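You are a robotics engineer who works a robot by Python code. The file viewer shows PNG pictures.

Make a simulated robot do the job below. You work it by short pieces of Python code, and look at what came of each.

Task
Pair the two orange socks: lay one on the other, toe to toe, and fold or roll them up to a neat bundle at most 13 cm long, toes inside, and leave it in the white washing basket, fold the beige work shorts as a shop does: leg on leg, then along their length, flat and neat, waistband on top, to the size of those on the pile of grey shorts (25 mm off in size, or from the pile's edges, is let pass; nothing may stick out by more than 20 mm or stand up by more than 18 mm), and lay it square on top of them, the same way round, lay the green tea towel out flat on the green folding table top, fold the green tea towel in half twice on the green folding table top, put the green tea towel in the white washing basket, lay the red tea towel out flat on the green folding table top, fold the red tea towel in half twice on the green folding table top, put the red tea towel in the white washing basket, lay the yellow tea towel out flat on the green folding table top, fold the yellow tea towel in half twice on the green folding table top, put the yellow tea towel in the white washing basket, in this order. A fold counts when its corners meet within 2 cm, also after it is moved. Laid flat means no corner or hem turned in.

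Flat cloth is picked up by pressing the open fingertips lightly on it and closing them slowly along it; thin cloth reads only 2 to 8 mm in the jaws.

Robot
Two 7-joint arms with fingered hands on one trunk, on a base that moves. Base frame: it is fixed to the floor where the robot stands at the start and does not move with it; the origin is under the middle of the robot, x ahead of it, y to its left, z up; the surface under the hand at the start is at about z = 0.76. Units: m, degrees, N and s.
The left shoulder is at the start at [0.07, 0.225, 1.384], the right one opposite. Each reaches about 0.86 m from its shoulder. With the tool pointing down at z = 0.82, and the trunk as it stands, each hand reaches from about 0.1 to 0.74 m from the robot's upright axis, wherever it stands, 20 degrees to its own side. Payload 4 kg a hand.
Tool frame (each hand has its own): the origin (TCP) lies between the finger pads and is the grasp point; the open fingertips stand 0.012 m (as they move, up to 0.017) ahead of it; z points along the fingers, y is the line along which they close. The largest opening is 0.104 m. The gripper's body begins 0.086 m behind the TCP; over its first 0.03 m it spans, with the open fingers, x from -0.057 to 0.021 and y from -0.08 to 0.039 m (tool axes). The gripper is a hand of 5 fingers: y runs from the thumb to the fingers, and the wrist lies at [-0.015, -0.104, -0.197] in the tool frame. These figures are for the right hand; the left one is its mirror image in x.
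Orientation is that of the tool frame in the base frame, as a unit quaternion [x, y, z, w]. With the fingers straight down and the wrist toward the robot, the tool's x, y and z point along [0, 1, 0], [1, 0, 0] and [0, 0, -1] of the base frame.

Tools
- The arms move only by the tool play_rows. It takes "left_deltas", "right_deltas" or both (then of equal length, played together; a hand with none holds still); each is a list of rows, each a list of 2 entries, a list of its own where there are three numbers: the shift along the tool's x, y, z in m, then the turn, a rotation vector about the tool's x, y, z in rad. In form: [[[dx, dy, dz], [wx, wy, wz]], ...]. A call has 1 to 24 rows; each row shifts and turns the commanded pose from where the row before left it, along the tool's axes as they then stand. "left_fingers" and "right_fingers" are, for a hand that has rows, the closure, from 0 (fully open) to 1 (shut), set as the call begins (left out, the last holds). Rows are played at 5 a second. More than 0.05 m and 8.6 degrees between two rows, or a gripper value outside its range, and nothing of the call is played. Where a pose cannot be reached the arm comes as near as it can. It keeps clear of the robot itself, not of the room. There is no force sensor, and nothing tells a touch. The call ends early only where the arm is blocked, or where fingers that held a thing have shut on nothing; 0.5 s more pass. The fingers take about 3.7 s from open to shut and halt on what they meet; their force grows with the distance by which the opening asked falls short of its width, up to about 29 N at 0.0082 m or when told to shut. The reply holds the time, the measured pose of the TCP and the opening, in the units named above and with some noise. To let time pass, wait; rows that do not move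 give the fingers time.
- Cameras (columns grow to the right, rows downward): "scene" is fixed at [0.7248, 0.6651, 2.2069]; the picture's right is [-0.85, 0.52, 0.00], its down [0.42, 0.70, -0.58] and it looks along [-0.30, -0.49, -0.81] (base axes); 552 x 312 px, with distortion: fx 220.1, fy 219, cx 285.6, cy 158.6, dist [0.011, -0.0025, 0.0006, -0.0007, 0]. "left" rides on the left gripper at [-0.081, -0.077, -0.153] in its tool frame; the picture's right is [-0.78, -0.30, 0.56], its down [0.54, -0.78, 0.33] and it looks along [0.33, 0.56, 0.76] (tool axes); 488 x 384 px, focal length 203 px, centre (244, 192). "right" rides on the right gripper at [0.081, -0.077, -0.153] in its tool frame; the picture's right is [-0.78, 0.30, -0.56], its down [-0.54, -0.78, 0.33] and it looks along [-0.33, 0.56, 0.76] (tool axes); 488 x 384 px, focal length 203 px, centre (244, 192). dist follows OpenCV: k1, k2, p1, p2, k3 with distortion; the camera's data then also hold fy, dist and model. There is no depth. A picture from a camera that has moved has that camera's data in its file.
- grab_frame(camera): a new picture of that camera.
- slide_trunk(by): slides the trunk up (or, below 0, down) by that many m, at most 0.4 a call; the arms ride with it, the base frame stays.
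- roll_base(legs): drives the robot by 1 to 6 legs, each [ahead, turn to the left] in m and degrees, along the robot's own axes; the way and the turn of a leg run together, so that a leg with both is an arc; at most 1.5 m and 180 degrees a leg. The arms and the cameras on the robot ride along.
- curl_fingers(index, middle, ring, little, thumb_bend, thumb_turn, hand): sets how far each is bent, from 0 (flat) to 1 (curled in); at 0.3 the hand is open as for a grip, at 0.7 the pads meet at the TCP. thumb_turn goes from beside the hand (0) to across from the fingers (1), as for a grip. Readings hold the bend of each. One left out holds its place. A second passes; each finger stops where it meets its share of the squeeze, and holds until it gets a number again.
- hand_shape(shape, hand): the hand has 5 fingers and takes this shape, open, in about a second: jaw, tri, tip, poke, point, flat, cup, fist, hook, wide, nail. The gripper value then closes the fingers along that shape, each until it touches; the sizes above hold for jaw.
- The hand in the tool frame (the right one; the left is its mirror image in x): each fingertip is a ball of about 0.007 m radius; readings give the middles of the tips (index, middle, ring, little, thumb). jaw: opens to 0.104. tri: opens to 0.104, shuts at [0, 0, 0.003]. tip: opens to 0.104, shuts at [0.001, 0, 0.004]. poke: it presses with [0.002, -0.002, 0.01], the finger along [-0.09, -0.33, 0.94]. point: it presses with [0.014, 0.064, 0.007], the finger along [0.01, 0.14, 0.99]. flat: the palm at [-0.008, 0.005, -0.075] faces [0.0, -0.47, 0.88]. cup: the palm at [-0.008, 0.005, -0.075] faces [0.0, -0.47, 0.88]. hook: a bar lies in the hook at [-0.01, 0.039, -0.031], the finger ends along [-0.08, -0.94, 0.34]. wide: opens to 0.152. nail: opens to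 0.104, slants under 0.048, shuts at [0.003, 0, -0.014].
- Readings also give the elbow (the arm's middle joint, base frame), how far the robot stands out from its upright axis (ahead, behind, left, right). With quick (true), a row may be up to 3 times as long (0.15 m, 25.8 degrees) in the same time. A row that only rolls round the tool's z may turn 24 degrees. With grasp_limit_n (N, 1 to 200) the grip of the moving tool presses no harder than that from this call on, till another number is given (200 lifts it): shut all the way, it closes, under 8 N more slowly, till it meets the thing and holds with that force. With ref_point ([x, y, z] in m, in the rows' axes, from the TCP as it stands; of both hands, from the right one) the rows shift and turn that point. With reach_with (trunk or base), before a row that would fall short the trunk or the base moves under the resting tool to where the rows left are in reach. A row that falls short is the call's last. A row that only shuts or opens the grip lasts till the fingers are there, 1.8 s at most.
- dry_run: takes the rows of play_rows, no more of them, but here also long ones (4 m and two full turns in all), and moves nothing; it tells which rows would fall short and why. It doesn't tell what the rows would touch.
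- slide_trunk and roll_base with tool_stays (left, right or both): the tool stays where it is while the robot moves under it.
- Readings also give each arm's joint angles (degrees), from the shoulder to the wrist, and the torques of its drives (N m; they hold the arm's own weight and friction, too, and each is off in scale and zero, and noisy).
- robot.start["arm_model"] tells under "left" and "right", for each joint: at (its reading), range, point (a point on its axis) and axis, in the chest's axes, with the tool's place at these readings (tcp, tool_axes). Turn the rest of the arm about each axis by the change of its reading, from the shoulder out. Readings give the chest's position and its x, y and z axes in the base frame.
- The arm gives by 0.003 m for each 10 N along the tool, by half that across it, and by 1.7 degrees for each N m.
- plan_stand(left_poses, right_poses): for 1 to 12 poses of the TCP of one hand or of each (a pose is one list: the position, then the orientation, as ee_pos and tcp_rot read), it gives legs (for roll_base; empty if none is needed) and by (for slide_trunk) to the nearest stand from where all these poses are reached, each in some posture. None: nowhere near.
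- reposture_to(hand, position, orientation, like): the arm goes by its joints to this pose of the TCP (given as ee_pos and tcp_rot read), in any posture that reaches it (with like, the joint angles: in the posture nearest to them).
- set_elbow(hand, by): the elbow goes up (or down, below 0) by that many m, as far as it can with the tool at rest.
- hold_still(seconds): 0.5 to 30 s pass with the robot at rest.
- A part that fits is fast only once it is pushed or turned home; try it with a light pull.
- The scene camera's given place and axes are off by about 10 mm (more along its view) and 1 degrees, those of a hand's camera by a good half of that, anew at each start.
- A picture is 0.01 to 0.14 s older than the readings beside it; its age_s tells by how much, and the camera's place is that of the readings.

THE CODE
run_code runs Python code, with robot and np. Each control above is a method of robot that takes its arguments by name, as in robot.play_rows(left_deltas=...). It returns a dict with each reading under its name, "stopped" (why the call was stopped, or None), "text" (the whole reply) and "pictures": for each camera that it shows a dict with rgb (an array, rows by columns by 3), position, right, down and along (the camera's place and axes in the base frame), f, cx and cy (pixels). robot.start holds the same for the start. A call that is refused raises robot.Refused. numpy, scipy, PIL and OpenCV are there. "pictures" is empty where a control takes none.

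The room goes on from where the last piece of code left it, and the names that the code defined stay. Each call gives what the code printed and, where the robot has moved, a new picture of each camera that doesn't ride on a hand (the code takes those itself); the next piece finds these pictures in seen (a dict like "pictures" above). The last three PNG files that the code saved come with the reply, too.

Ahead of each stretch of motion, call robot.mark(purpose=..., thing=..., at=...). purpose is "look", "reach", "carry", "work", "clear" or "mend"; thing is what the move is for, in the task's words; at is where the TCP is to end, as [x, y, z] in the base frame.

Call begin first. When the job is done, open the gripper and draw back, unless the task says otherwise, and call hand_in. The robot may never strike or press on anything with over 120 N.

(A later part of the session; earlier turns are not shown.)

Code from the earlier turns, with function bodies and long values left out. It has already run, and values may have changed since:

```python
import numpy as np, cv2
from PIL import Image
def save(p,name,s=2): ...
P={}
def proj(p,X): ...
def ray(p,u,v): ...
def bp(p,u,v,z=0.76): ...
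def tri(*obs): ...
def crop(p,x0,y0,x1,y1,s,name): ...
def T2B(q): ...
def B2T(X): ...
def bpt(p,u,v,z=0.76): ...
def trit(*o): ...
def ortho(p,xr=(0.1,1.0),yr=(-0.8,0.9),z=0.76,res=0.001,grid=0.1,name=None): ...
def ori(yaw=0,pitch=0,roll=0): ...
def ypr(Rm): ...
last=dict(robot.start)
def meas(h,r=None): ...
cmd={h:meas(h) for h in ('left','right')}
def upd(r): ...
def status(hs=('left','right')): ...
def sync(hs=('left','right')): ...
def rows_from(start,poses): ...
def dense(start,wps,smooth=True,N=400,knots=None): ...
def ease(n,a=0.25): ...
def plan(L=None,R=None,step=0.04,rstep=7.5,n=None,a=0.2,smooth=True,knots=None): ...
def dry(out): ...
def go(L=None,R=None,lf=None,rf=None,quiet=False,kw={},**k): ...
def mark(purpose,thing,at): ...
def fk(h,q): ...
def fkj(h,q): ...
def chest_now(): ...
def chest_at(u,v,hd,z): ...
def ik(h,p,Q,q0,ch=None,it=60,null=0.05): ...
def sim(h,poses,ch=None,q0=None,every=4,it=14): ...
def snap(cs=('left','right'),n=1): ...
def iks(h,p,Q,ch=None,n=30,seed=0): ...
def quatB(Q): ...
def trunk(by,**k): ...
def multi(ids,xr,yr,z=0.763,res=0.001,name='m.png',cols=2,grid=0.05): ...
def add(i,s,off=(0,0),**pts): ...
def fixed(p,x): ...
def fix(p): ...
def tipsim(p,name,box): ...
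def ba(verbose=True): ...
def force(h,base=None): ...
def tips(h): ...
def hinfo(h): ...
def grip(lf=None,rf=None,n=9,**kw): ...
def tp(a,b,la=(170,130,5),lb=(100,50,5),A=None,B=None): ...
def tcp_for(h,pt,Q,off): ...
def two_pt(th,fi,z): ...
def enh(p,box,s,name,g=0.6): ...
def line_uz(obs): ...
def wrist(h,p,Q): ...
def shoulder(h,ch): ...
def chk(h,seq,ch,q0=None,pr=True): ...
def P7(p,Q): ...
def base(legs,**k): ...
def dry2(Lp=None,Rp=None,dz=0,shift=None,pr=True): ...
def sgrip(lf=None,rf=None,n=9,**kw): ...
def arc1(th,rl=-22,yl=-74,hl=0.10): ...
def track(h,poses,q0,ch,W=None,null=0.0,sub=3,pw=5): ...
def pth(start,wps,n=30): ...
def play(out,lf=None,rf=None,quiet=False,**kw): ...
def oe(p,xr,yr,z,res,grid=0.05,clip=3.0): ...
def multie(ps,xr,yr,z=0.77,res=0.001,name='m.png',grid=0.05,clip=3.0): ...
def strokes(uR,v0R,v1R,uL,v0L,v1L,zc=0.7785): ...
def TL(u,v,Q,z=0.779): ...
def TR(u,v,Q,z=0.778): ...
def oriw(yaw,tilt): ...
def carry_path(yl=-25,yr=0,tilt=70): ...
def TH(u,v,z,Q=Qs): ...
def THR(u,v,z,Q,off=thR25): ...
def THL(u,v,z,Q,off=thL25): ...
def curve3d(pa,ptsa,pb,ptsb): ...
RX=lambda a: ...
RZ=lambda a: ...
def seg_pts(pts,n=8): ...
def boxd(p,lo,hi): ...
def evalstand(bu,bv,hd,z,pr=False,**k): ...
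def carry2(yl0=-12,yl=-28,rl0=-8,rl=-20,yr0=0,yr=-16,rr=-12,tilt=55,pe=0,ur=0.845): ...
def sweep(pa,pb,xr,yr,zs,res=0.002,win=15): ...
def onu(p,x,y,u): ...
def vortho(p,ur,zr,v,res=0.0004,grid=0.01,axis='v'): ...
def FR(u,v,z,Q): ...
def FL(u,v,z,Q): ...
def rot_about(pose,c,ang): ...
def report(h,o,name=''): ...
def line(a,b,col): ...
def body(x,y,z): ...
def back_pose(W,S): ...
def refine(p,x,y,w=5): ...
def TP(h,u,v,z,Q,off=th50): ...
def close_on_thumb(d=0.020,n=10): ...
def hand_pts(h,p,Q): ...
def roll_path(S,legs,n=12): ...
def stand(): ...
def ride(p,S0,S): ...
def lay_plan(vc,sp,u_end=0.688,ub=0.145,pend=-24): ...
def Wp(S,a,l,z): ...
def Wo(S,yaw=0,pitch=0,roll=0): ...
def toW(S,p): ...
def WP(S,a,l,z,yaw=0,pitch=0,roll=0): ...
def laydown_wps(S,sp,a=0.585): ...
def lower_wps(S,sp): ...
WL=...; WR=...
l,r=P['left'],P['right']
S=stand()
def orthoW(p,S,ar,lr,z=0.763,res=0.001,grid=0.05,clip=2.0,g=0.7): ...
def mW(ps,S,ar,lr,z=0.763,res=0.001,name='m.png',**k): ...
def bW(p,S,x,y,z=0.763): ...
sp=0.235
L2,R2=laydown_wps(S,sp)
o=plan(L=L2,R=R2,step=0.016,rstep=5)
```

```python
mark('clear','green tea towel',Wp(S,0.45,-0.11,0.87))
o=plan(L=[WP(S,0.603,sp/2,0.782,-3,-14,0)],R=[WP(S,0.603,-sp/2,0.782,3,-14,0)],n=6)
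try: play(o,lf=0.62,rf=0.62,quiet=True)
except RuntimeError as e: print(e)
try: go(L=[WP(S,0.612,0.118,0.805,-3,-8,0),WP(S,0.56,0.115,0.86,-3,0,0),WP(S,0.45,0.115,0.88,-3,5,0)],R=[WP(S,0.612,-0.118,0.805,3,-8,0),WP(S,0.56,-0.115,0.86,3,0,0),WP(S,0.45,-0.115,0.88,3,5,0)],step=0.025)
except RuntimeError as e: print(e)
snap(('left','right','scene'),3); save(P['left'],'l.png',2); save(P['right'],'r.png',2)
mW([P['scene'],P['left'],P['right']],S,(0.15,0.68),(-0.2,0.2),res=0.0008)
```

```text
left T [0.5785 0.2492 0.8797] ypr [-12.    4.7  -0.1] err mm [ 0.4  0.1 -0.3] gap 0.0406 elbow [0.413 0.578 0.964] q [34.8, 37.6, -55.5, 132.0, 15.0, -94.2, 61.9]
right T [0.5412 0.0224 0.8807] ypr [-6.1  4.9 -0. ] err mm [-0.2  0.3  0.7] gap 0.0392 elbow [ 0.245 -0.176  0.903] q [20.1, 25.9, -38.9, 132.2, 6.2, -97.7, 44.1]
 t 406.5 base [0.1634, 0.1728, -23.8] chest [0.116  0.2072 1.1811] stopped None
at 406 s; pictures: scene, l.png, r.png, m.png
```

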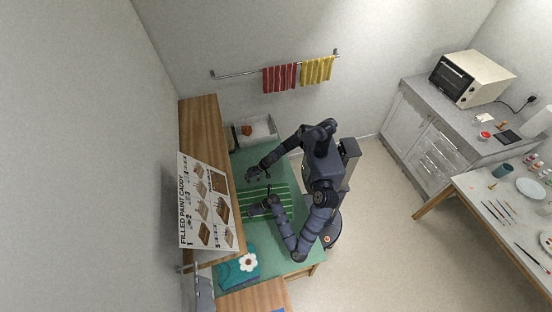

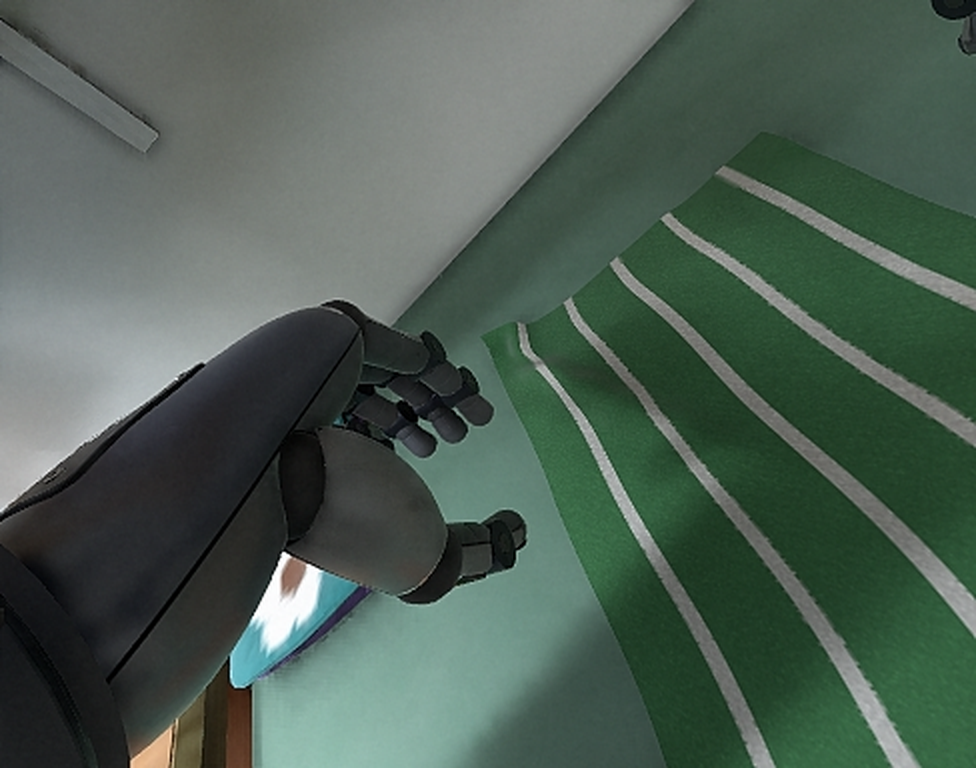

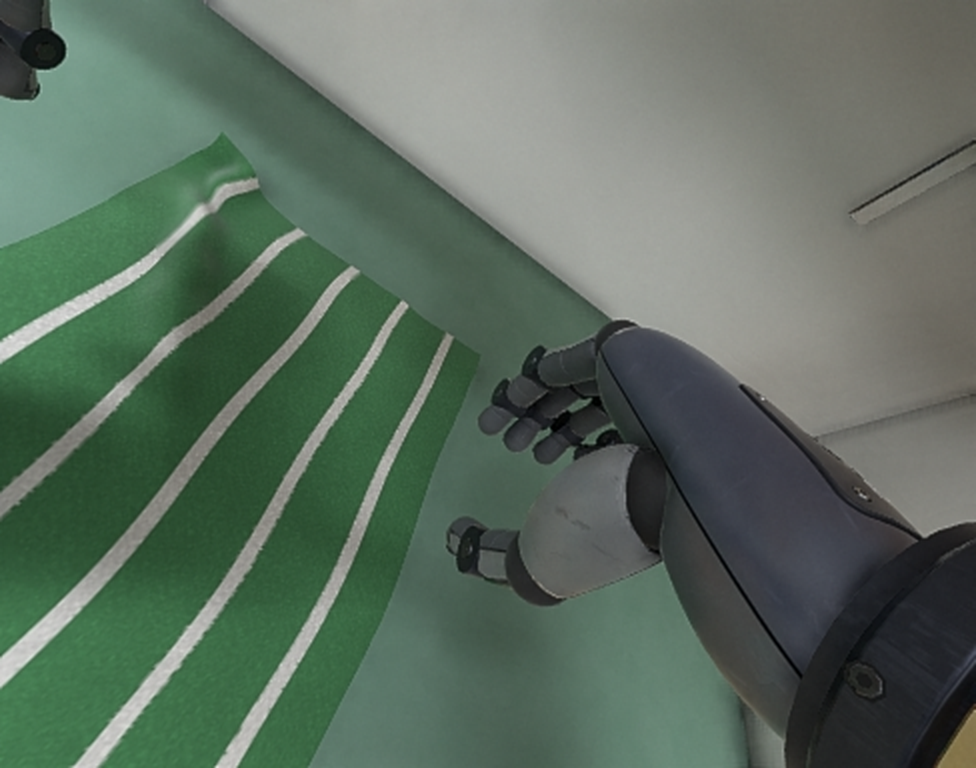

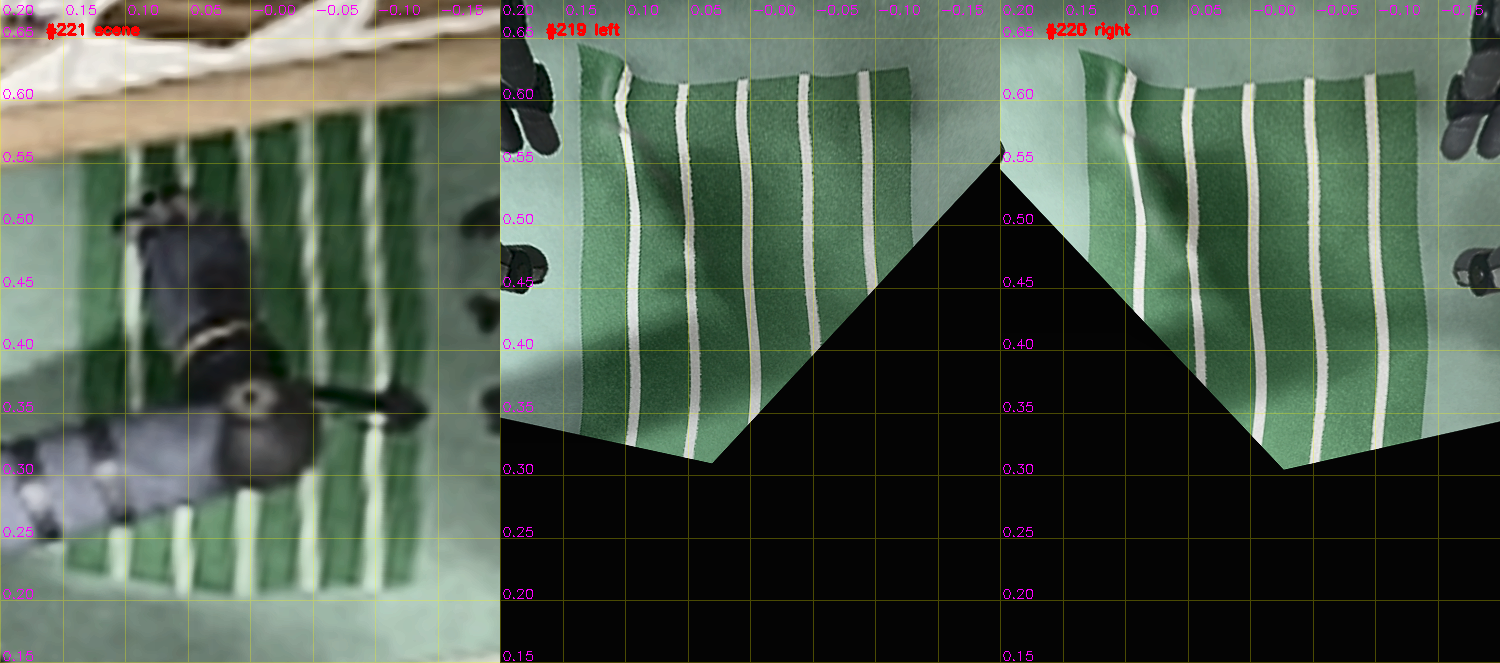

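```python
l,r=P['left'],P['right']; print(toW(S,trit((l,241,168),(r,111,66))[0]),trit((l,241,168),(r,111,66)))
print(np.array(last['left_fingertips']))
def FT(h,S,a,l_,z,Q,off): return (tcp_for(h,Wp(S,a,l_,z+0.007),Q,off),Q)   # z: underside of that tip
offF=np.array([0.003,0.028,0.004]); Qk=Wo(S,12,-4,0)
mark('work','green tea towel',FT('left',S,0.625,0.128,0.765,Qk,offF)[0])
o=plan(L=[FT('left',S,0.545,0.10,0.80,Qk,offF),FT('left',S,0.565,0.108,0.766,Qk,offF)],step=0.025)
o2={'left':pth(o['left'][-1],[FT('left',S,0.59,0.116,0.7635,Qk,offF),FT('left',S,0.622,0.127,0.7635,Qk,offF)],8)}
o3={'left':pth(o2['left'][-1],[FT('left',S,0.626,0.128,0.785,Qk,offF),WP(S,0.54,0.118,0.85,0,0,0),WP(S,0.45,0.115,0.86,-3,5,0)],10)}
oo={'left':o['left']+o2['left']+o3['left']}
if dry2(oo['left'],None):
    play(oo); snap(('left','right','scene'),3); save(P['left'],'l.png',2); save(P['right'],'r.png',2)
    mW([P['scene'],P['left'],P['right']],S,(0.15,0.68),(-0.2,0.2),res=0.0008)
```

```text
[0.6325 0.1323 0.7724] (array([0.7609, 0.2371, 0.7724]), [0.0012, 0.0012])
[[-0.0067  0.0271  0.0043]
 [ 0.0115  0.0273  0.004 ]
 [ 0.0276  0.0273  0.    ]
 [ 0.0435  0.0294 -0.0135]
 [ 0.0001 -0.0281  0.003 ]]
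   every row is in reach
left T [0.5779 0.2487 0.8598] ypr [-12.1   4.9  -0.2] err mm [-0.2 -0.4 -0.2] gap 0.0406 elbow [0.402 0.58  0.957] q [32.1, 37.8, -56.4, 130.4, 12.1, -91.1, 62.1]
 t 412.6 base [0.1634, 0.1728, -23.8] chest [0.1158 0.2071 1.181 ] stopped None
at 413 s; pictures: scene, l.png, r.png, m.png
```

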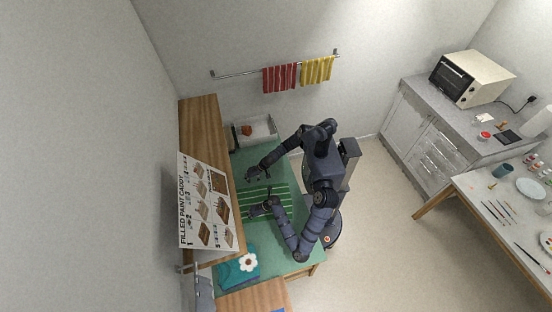

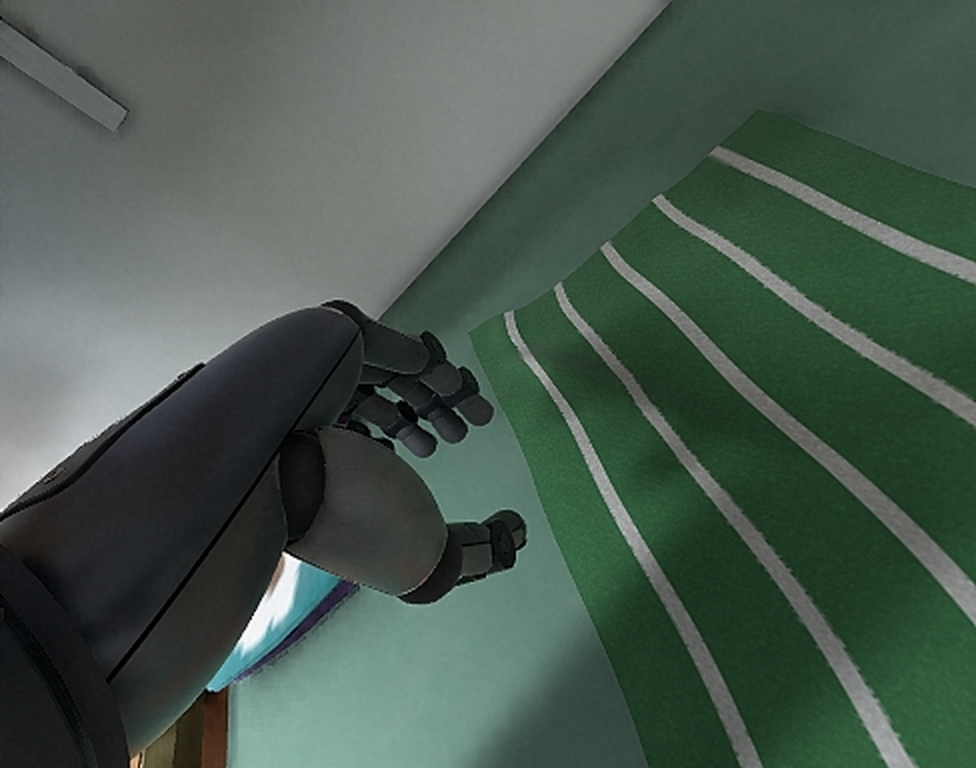

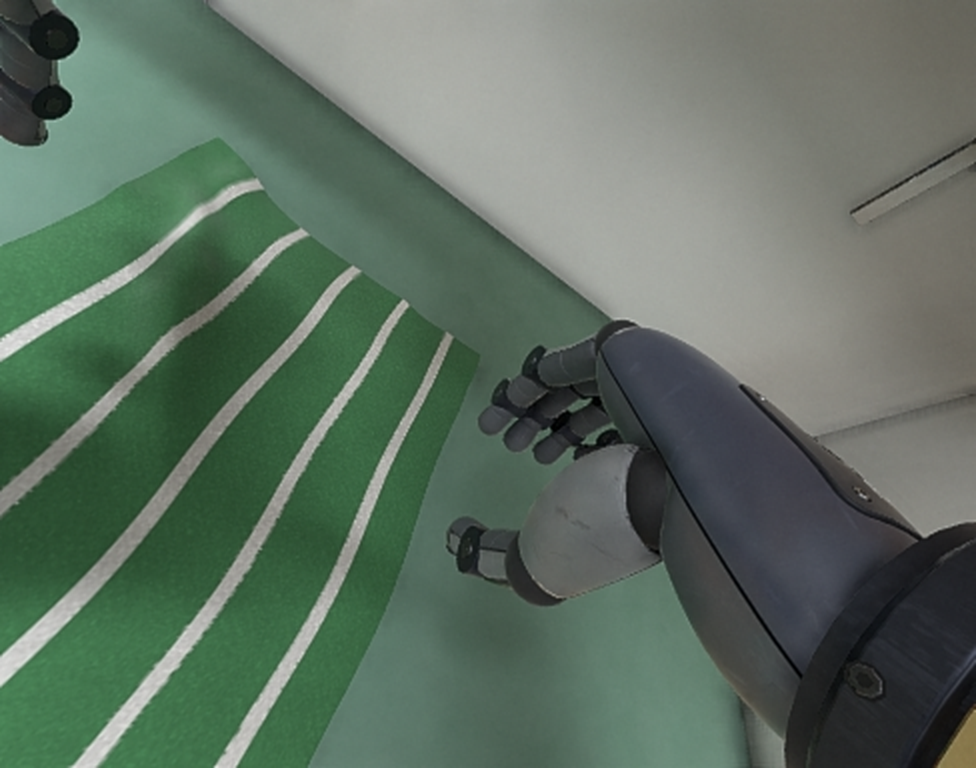

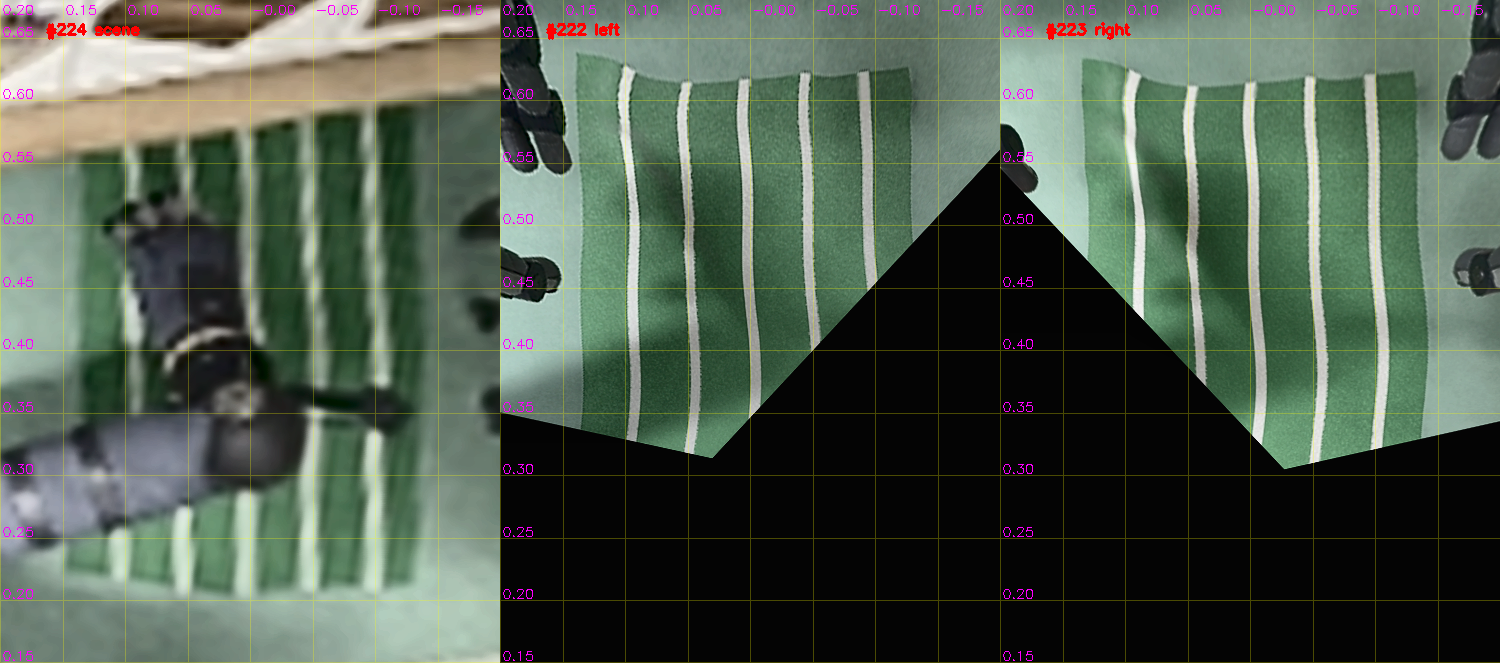

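```python
def towel_mask(im):
    im=im.astype(int); return im
pL=WP(S,0.426,0.112,0.7715,0,1,0); pR=WP(S,0.4155,-0.116,0.7715,0,1,0)
mark('reach','green tea towel',pR[0])
o=plan(L=[(pL[0]+[0,0,0.025],pL[1]),pL],R=[(pR[0]+[0,0,0.025],pR[1]),pR],step=0.02)
if dry2(o['left'],o['right']):
    play(o,lf=0.68,rf=0.68); hinfo('left'); hinfo('right')
    snap(('left','right','scene'),3); A0=[P['scene'],P['left'],P['right']]
    mark('work','green tea towel',Wp(S,0.42,-0.1,0.78))
    try: play({h:[cmd[h]]*7 for h in cmd},lf=1.0,rf=1.0)
    except RuntimeError as e: print(e)
    hinfo('left'); hinfo('right')
    snap(('left','right','scene'),3); save(P['left'],'l.png',2); save(P['right'],'r.png',2)
    Image.fromarray(np.vstack([np.hstack([orthoW(p,S,(0.15,0.68),(-0.2,0.2),res=0.001) for p in ps]) for ps in (A0,[P['scene'],P['left'],P['right']])])).save('m.png')
```

```text
every row is in reach
left T [0.5541 0.2495 0.7724] ypr [-9.3  1.2 -0.2] err mm [ 0.3 -0.5  0.9] gap 0.0352 elbow [0.37  0.581 0.936] q [24.2, 37.0, -61.7, 122.8, 3.7, -83.6, 67.4]
right T [0.5076 0.0267 0.7718] ypr [-9.2  1.1 -0. ] err mm [0.4 0.2 0.3] gap 0.0348 elbow [ 0.178 -0.175  0.888] q [7.3, 27.8, -43.4, 124.5, -3.5, -84.1, 50.3]
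 t 414.7 base [0.1634, 0.1728, -23.8] chest [0.1155 0.2072 1.1816] stopped None
left tips tool [[-0.0061, 0.0232, 0.0039], [0.0116, 0.0241, 0.0034], [0.0274, 0.0236, -0.0002], [0.0431, 0.0262, -0.0131], [-0.0003, -0.0242, 0.0024]] bend [0.58, 0.57, 0.57, 0.57, 0.56, 1.0] 
   tip bottom z [0.762  0.7625 0.766  0.7789 0.7625] tau [8.94, 2.74, 4.34, 4.86, -0.45, 0.26, 0.0]
right tips tool [[0.006, 0.0237, 0.0037], [-0.0111, 0.0226, 0.004], [-0.0281, 0.0237, 0.0002], [-0.0428, 0.0271, -0.0118], [0.0, -0.0251, 0.0037]] bend [0.57, 0.58, 0.57, 0.57, 0.56, 1.0] 
   tip bottom z [0.7615 0.7612 0.7651 0.7771 0.7606] tau [7.09, 1.34, 2.19, 8.39, -0.36, 0.65, 0.01]
left T [0.5537 0.2496 0.7722] ypr [-9.2  0.8 -0.2] err mm [-0.2 -0.4  0.7] gap 0.0 elbow [0.37  0.58  0.935] q [24.3, 36.9, -61.6, 122.8, 4.2, -83.9, 67.2]
right T [0.5072 0.0269 0.7719] ypr [-9.2  1.1 -0. ] err mm [-0.   0.4  0.4] gap 0.0 elbow [ 0.178 -0.175  0.888] q [7.2, 27.9, -43.4, 124.6, -3.5, -84.1, 50.3]
 t 418.2 base [0.1634, 0.1728, -23.8] chest [0.1156 0.2072 1.1815] stopped None
left tips tool [[-0.007, 0.0041, 0.0033], [0.0102, -0.0012, 0.0035], [0.0286, -0.0012, 0.0004], [0.0422, 0.0025, -0.0121], [0.0014, 0.0002, 0.0031]] bend [0.69, 0.72, 0.72, 0.72, 0.7, 1.0] 
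   tip bottom z [0.762  0.7616 0.7647 0.7772 0.7621] tau [8.87, 3.42, 4.0, 4.68, -0.36, 0.2, 0.04]
right tips tool [[0.0075, 0.0019, 0.0043], [-0.0124, -0.0001, 0.0044], [-0.0285, -0.0003, 0.0004], [-0.043, 0.0007, -0.0128], [-0.0014, 0.0038, 0.0006]] bend [0.7, 0.71, 0.72, 0.72, 0.7, 1.0] 
   tip bottom z [0.7606 0.7605 0.7645 0.7777 0.7644] tau [7.01, 1.45, 2.44, 9.05, -0.57, 0.75, 0.05]
at 419 s; pictures: scene, l.png, r.png, m.png
```

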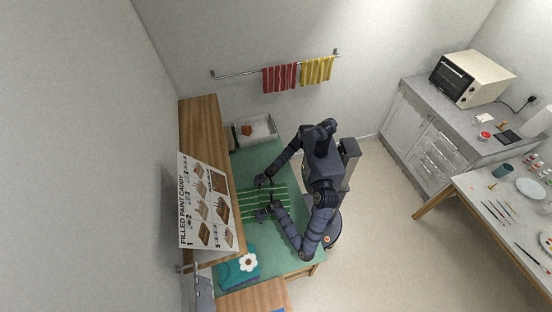

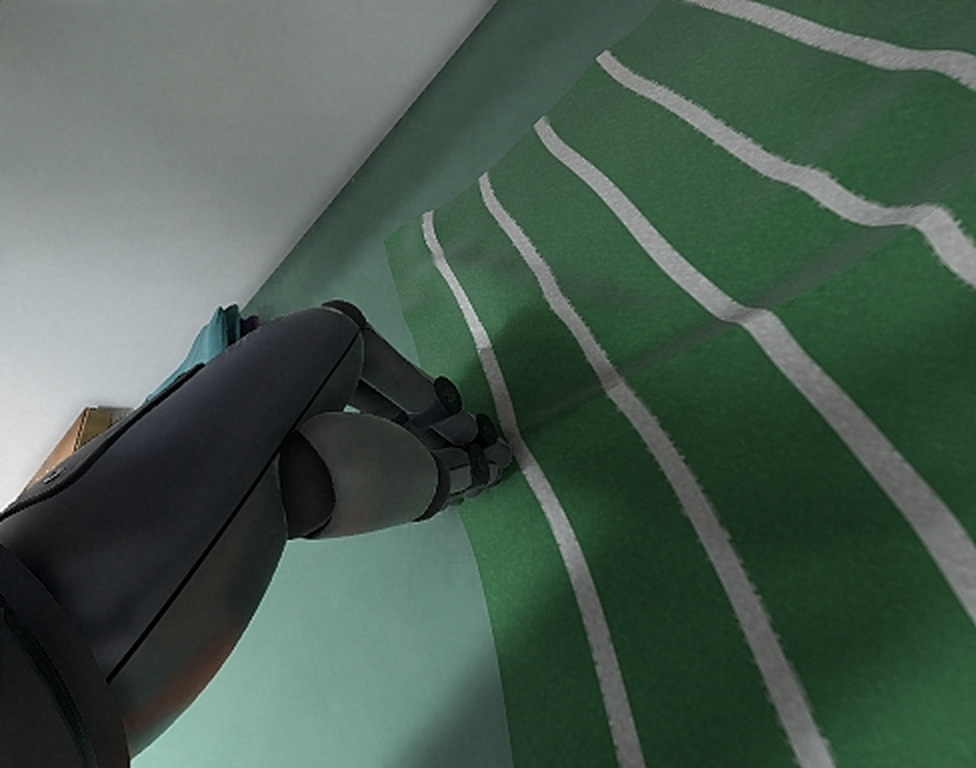

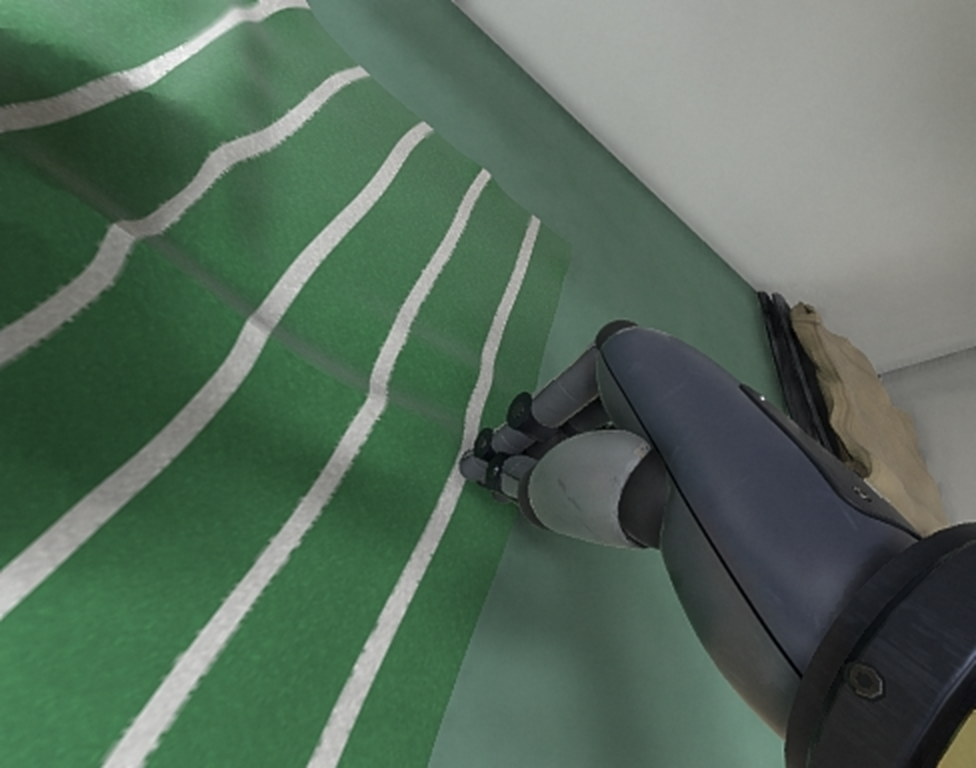

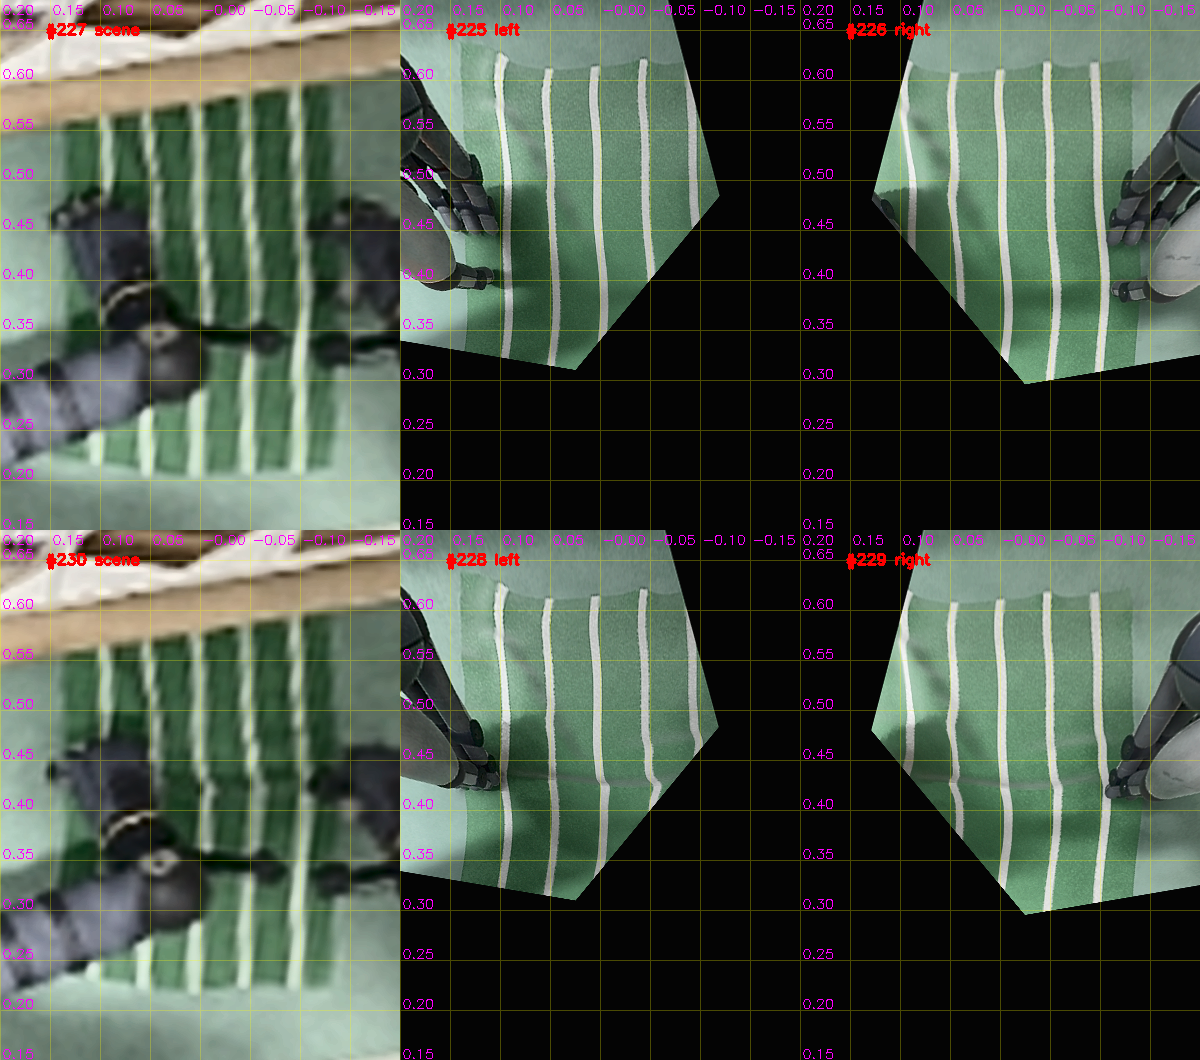

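```python
snap(('scene','left','right'),3)
status(); hinfo('left'); hinfo('right'); print(S)
save(P['left'],'a.png'); save(P['right'],'b.png'); mW([P['scene']],S,(0.15,0.7),(-0.25,0.25),res=0.0007)
```

```text
left T [0.5537 0.2496 0.7722] ypr [-9.2  0.8 -0.2] err mm [-0.2 -0.4  0.7] gap 0.0 elbow [0.37  0.58  0.935] q [24.3, 36.9, -61.6, 122.8, 4.2, -83.9, 67.2]
right T [0.5072 0.0269 0.7719] ypr [-9.2  1.1 -0. ] err mm [-0.   0.4  0.4] gap 0.0 elbow [ 0.178 -0.175  0.888] q [7.2, 27.9, -43.4, 124.6, -3.5, -84.1, 50.3]
 t 418.2 base [0.1634, 0.1728, -23.8] chest [0.1156 0.2072 1.1815] stopped None
left tips tool [[-0.007, 0.0041, 0.0033], [0.0102, -0.0012, 0.0035], [0.0286, -0.0012, 0.0004], [0.0422, 0.0025, -0.0121], [0.0014, 0.0002, 0.0031]] bend [0.69, 0.72, 0.72, 0.72, 0.7, 1.0] 
   tip bottom z [0.762  0.7616 0.7647 0.7772 0.7621] tau [8.87, 3.42, 4.0, 4.68, -0.36, 0.2, 0.04]
right tips tool [[0.0075, 0.0019, 0.0043], [-0.0124, -0.0001, 0.0044], [-0.0285, -0.0003, 0.0004], [-0.043, 0.0007, -0.0128], [-0.0014, 0.0038, 0.0006]] bend [0.7, 0.71, 0.72, 0.72, 0.7, 1.0] 
   tip bottom z [0.7606 0.7605 0.7645 0.7777 0.7644] tau [7.01, 1.45, 2.44, 9.05, -0.57, 0.75, 0.05]
[ 0.1155  0.2072 -9.1657]
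at 421 s; pictures: a.png, b.png, m.png
```

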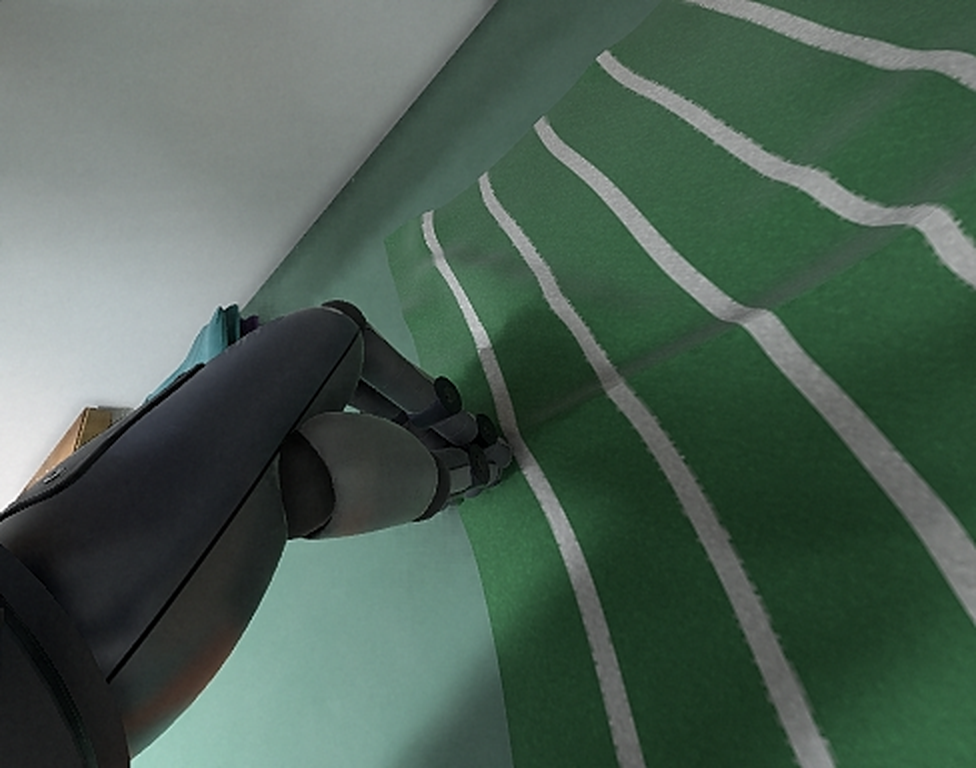

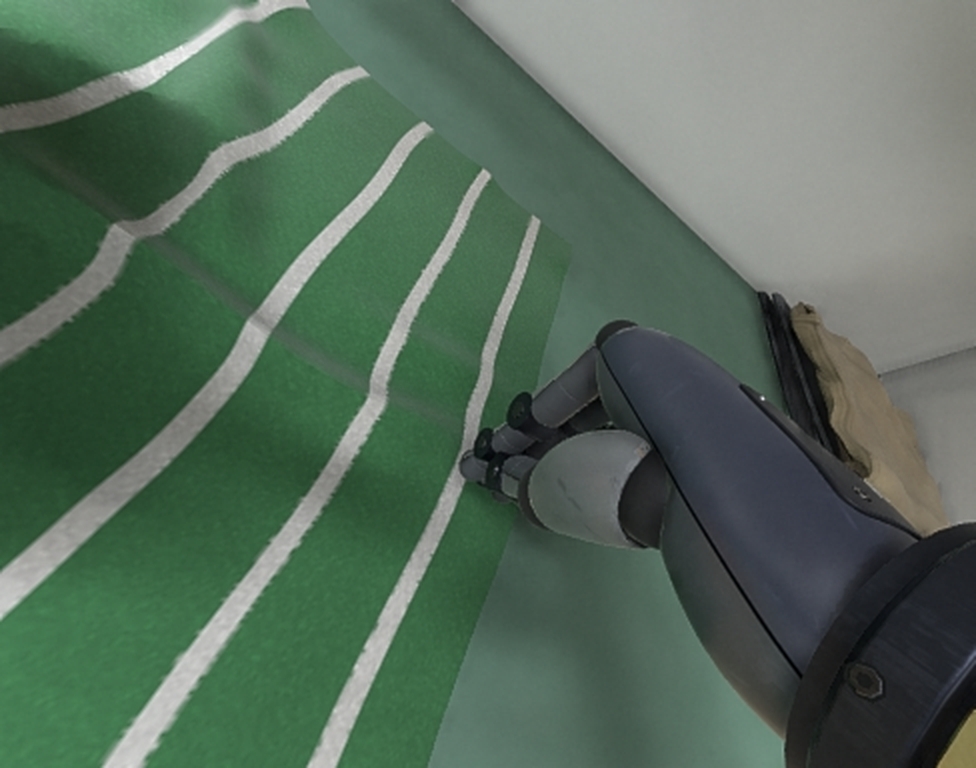

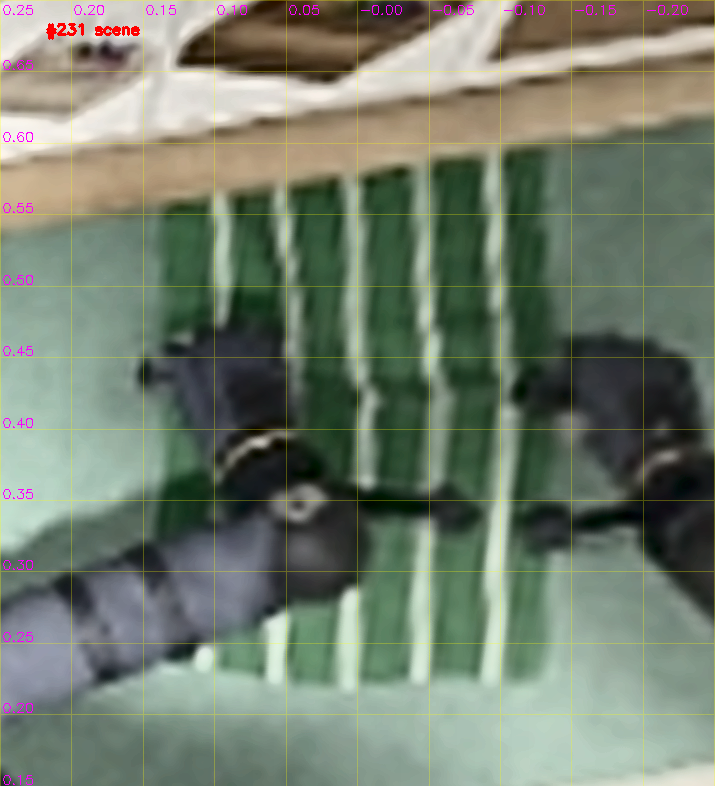

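```python
QL=Wo(S,0,1,0); QR=Wo(S,0,1,0)
mark('mend','green tea towel',Wp(S,0.428,0.114,0.7695))
go(L=[(Wp(S,0.427,0.113,0.780),QL)],R=[(Wp(S,0.416,-0.113,0.780),QR)],n=3,quiet=True)
sgrip(0.52,0.52,n=7)
hinfo('left'); hinfo('right')
tb={h:np.array(last[h+'_joint torques']) for h in cmd}
snap(('scene','left','right'),2)
save(P['left'],'a.png'); save(P['right'],'b.png'); mW([P['left'],P['right']],S,(0.15,0.7),(-0.2,0.2),res=0.0007)
```

```text
left tips tool [[-0.0053, 0.0319, 0.0041], [0.0108, 0.0315, 0.0038], [0.028, 0.0328, 0.0003], [0.043, 0.0351, -0.0119], [0.0005, -0.033, 0.0025]] bend [0.51, 0.51, 0.51, 0.5, 0.5, 1.0] 
   tip bottom z [0.7693 0.7695 0.7729 0.7851 0.7699] tau [9.79, 3.25, 4.73, 5.28, -0.58, 0.27, 0.07]
right tips tool [[0.0057, 0.0323, 0.0042], [-0.0109, 0.0319, 0.0036], [-0.0277, 0.0337, 0.0008], [-0.0431, 0.0342, -0.0125], [-0.0005, -0.0332, 0.0031]] bend [0.51, 0.51, 0.51, 0.5, 0.51, 1.0] 
   tip bottom z [0.7691 0.7697 0.7725 0.7859 0.769 ] tau [7.23, 1.49, 2.54, 9.11, -0.62, 0.75, 0.05]
at 425 s; pictures: scene, a.png, b.png, m.png
```

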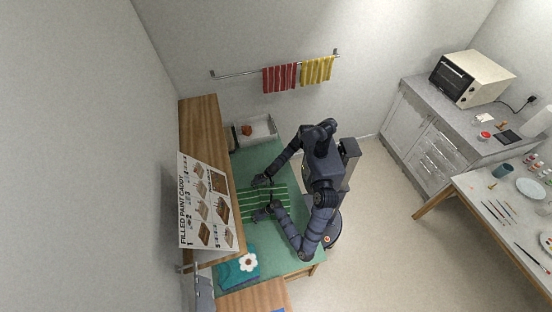

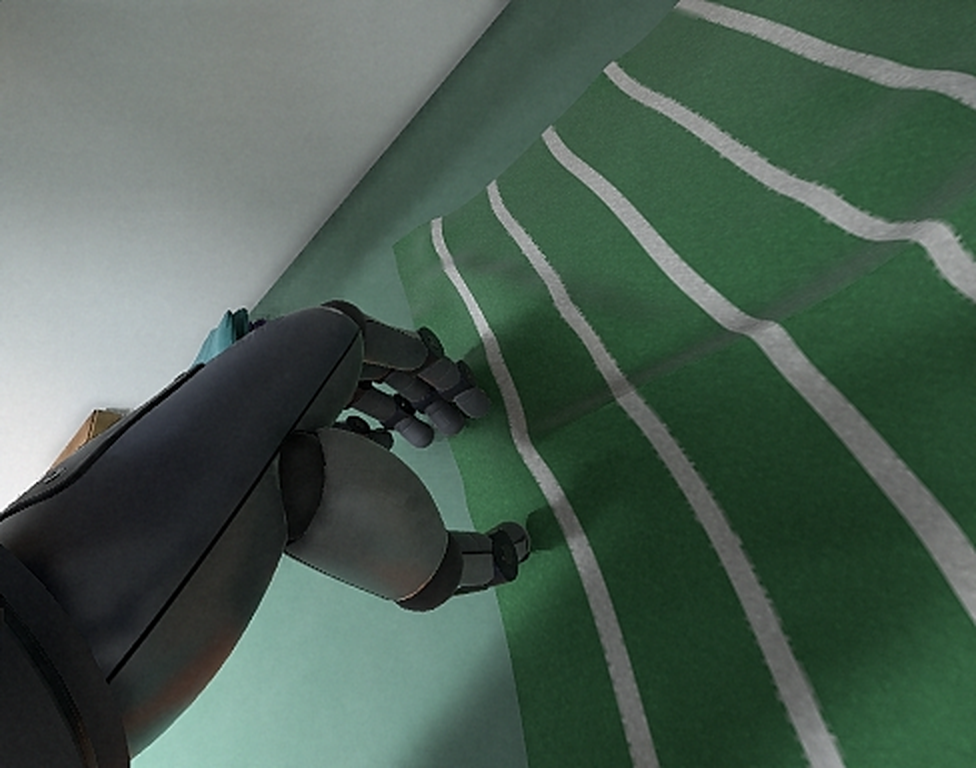

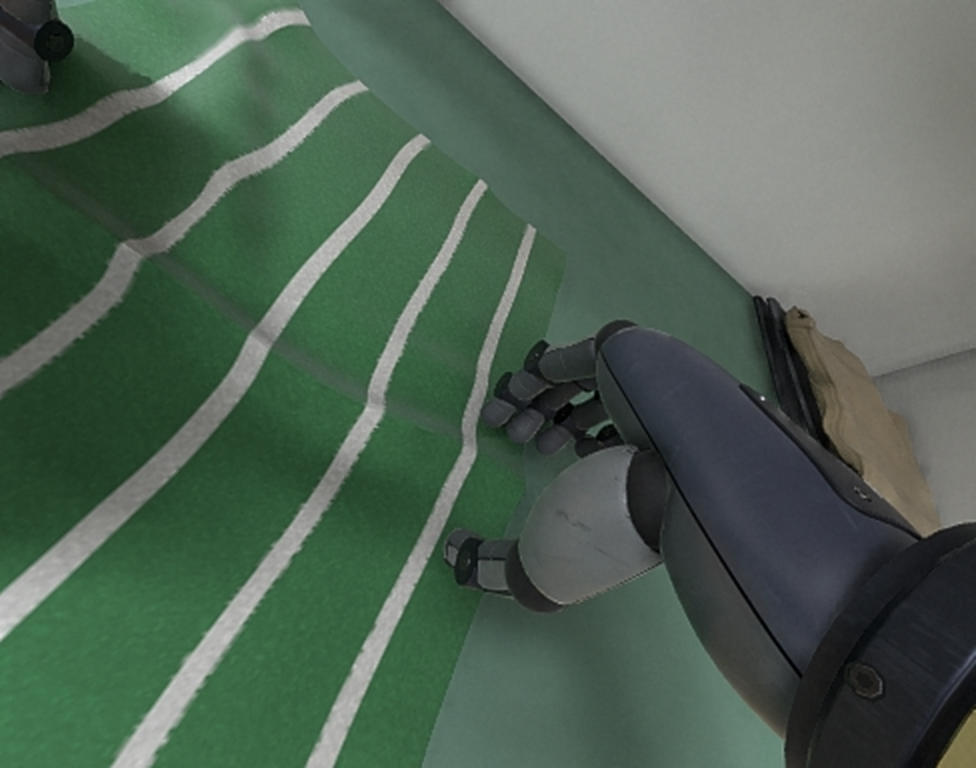

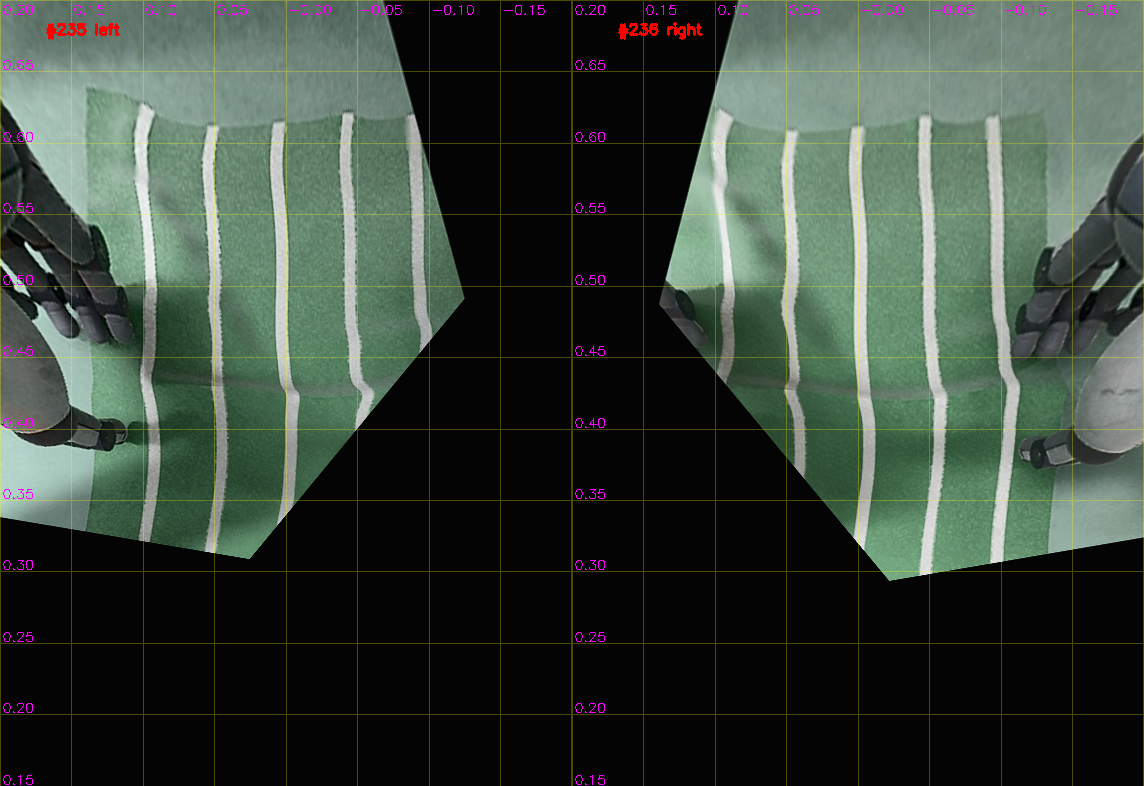

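```python
go(L=[(Wp(S,0.429,0.115,0.7693),QL)],R=[(Wp(S,0.417,-0.109,0.7693),QR)],n=4)
for h in cmd: hinfo(h); print('F',force(h,tb[h]))
```

```text
left T [0.5571 0.2515 0.7724] ypr [-9.4  0.7 -0.3] err mm [-0.2 -0.9  3.1] gap 0.0498 elbow [0.371 0.582 0.936] q [24.4, 37.2, -61.0, 122.4, 4.9, -83.2, 66.7]
right T [0.5097 0.0328 0.7719] ypr [-9.1  1.   0. ] err mm [-0.1 -0.4  2.6] gap 0.05 elbow [ 0.184 -0.172  0.887] q [8.3, 27.1, -44.5, 123.9, -3.7, -84.7, 50.8]
 t 425.8 base [0.1634, 0.1728, -23.8] chest [0.1149 0.2071 1.1814] stopped None
left tips tool [[-0.0053, 0.0319, 0.0041], [0.0108, 0.0315, 0.0038], [0.028, 0.0328, 0.0003], [0.043, 0.0351, -0.0119], [0.0005, -0.033, 0.0025]] bend [0.51, 0.51, 0.51, 0.5, 0.5, 1.0] 
   tip bottom z [0.7617 0.7619 0.7654 0.7775 0.7625] tau [7.94, 3.84, 3.55, 3.49, -0.21, -0.12, -0.03]
F [ 0.6262  0.0074 -5.7265]
right tips tool [[0.0057, 0.0323, 0.0042], [-0.0109, 0.0319, 0.0036], [-0.0277, 0.0337, 0.0008], [-0.0431, 0.0342, -0.0125], [-0.0016, -0.0343, 0.003]] bend [0.51, 0.51, 0.51, 0.5, 0.51, 1.0] 
   tip bottom z [0.7613 0.7618 0.7647 0.778  0.7613] tau [5.82, 1.79, 2.04, 7.36, -0.21, 0.44, -0.02]
F [ 1.0364  0.2279 -5.0665]
at 426 s; pictures: scene
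```

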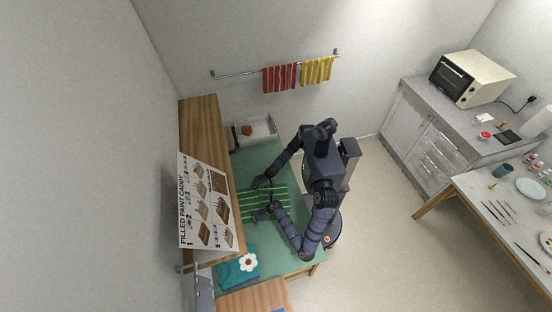

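```python
QL=Wo(S,0,2.0,0)
mark('work','green tea towel',Wp(S,0.429,0.115,0.7693))
o=plan(L=[(Wp(S,0.429,0.115,0.7693),QL)],R=[(Wp(S,0.417,-0.109,0.7693),QR)],n=2)
for h in o: o[h]+= [o[h][-1]]*3
play(o,lf=0.78,rf=0.78)
for h in cmd: hinfo(h); print('F',force(h,tb[h]))
snap(('scene','left','right'),2)
save(P['left'],'a.png'); save(P['right'],'b.png'); mW([P['left'],P['right'],P['scene']],S,(0.15,0.7),(-0.2,0.2),res=0.0008)
```

```text
left T [0.5588 0.2515 0.7726] ypr [-9.4  2.4 -0.2] err mm [ 1.5 -0.9  3.3] gap 0.0212 elbow [0.368 0.583 0.936] q [23.9, 37.4, -61.4, 122.7, 2.8, -82.6, 67.3]
right T [0.5101 0.0328 0.7712] ypr [-9.2  1.1  0.1] err mm [ 0.3 -0.4  1.9] gap 0.0154 elbow [ 0.183 -0.172  0.887] q [8.2, 27.2, -44.6, 123.9, -3.9, -84.4, 51.0]
 t 427.3 base [0.1635, 0.1728, -23.8] chest [0.1156 0.207  1.1813] stopped None
left tips tool [[-0.0056, 0.0212, 0.0055], [0.0111, 0.02, 0.0047], [0.028, 0.0193, 0.0012], [0.0436, 0.0206, -0.0117], [0.0005, -0.0168, 0.0028]] bend [0.59, 0.6, 0.61, 0.61, 0.62, 1.0] 
   tip bottom z [0.761  0.7617 0.7651 0.778  0.7621] tau [6.72, 3.23, 2.77, 3.8, 0.22, -0.26, -0.06]
F [-1.6461 -0.48   -6.2197]
right tips tool [[0.0057, 0.0087, 0.0015], [-0.0112, 0.0116, 0.0021], [-0.0273, 0.0093, 0.0016], [-0.0435, 0.0126, -0.012], [0.0008, -0.0058, -0.001]] bend [0.7, 0.68, 0.68, 0.68, 0.65, 1.0] 
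   tip bottom z [0.7629 0.7623 0.7628 0.7764 0.7651] tau [5.59, 2.02, 2.07, 7.73, -0.41, 0.44, 0.0]
F [-0.3716 -0.3338 -3.8341]
at 428 s; pictures: scene, a.png, b.png, m.png
```

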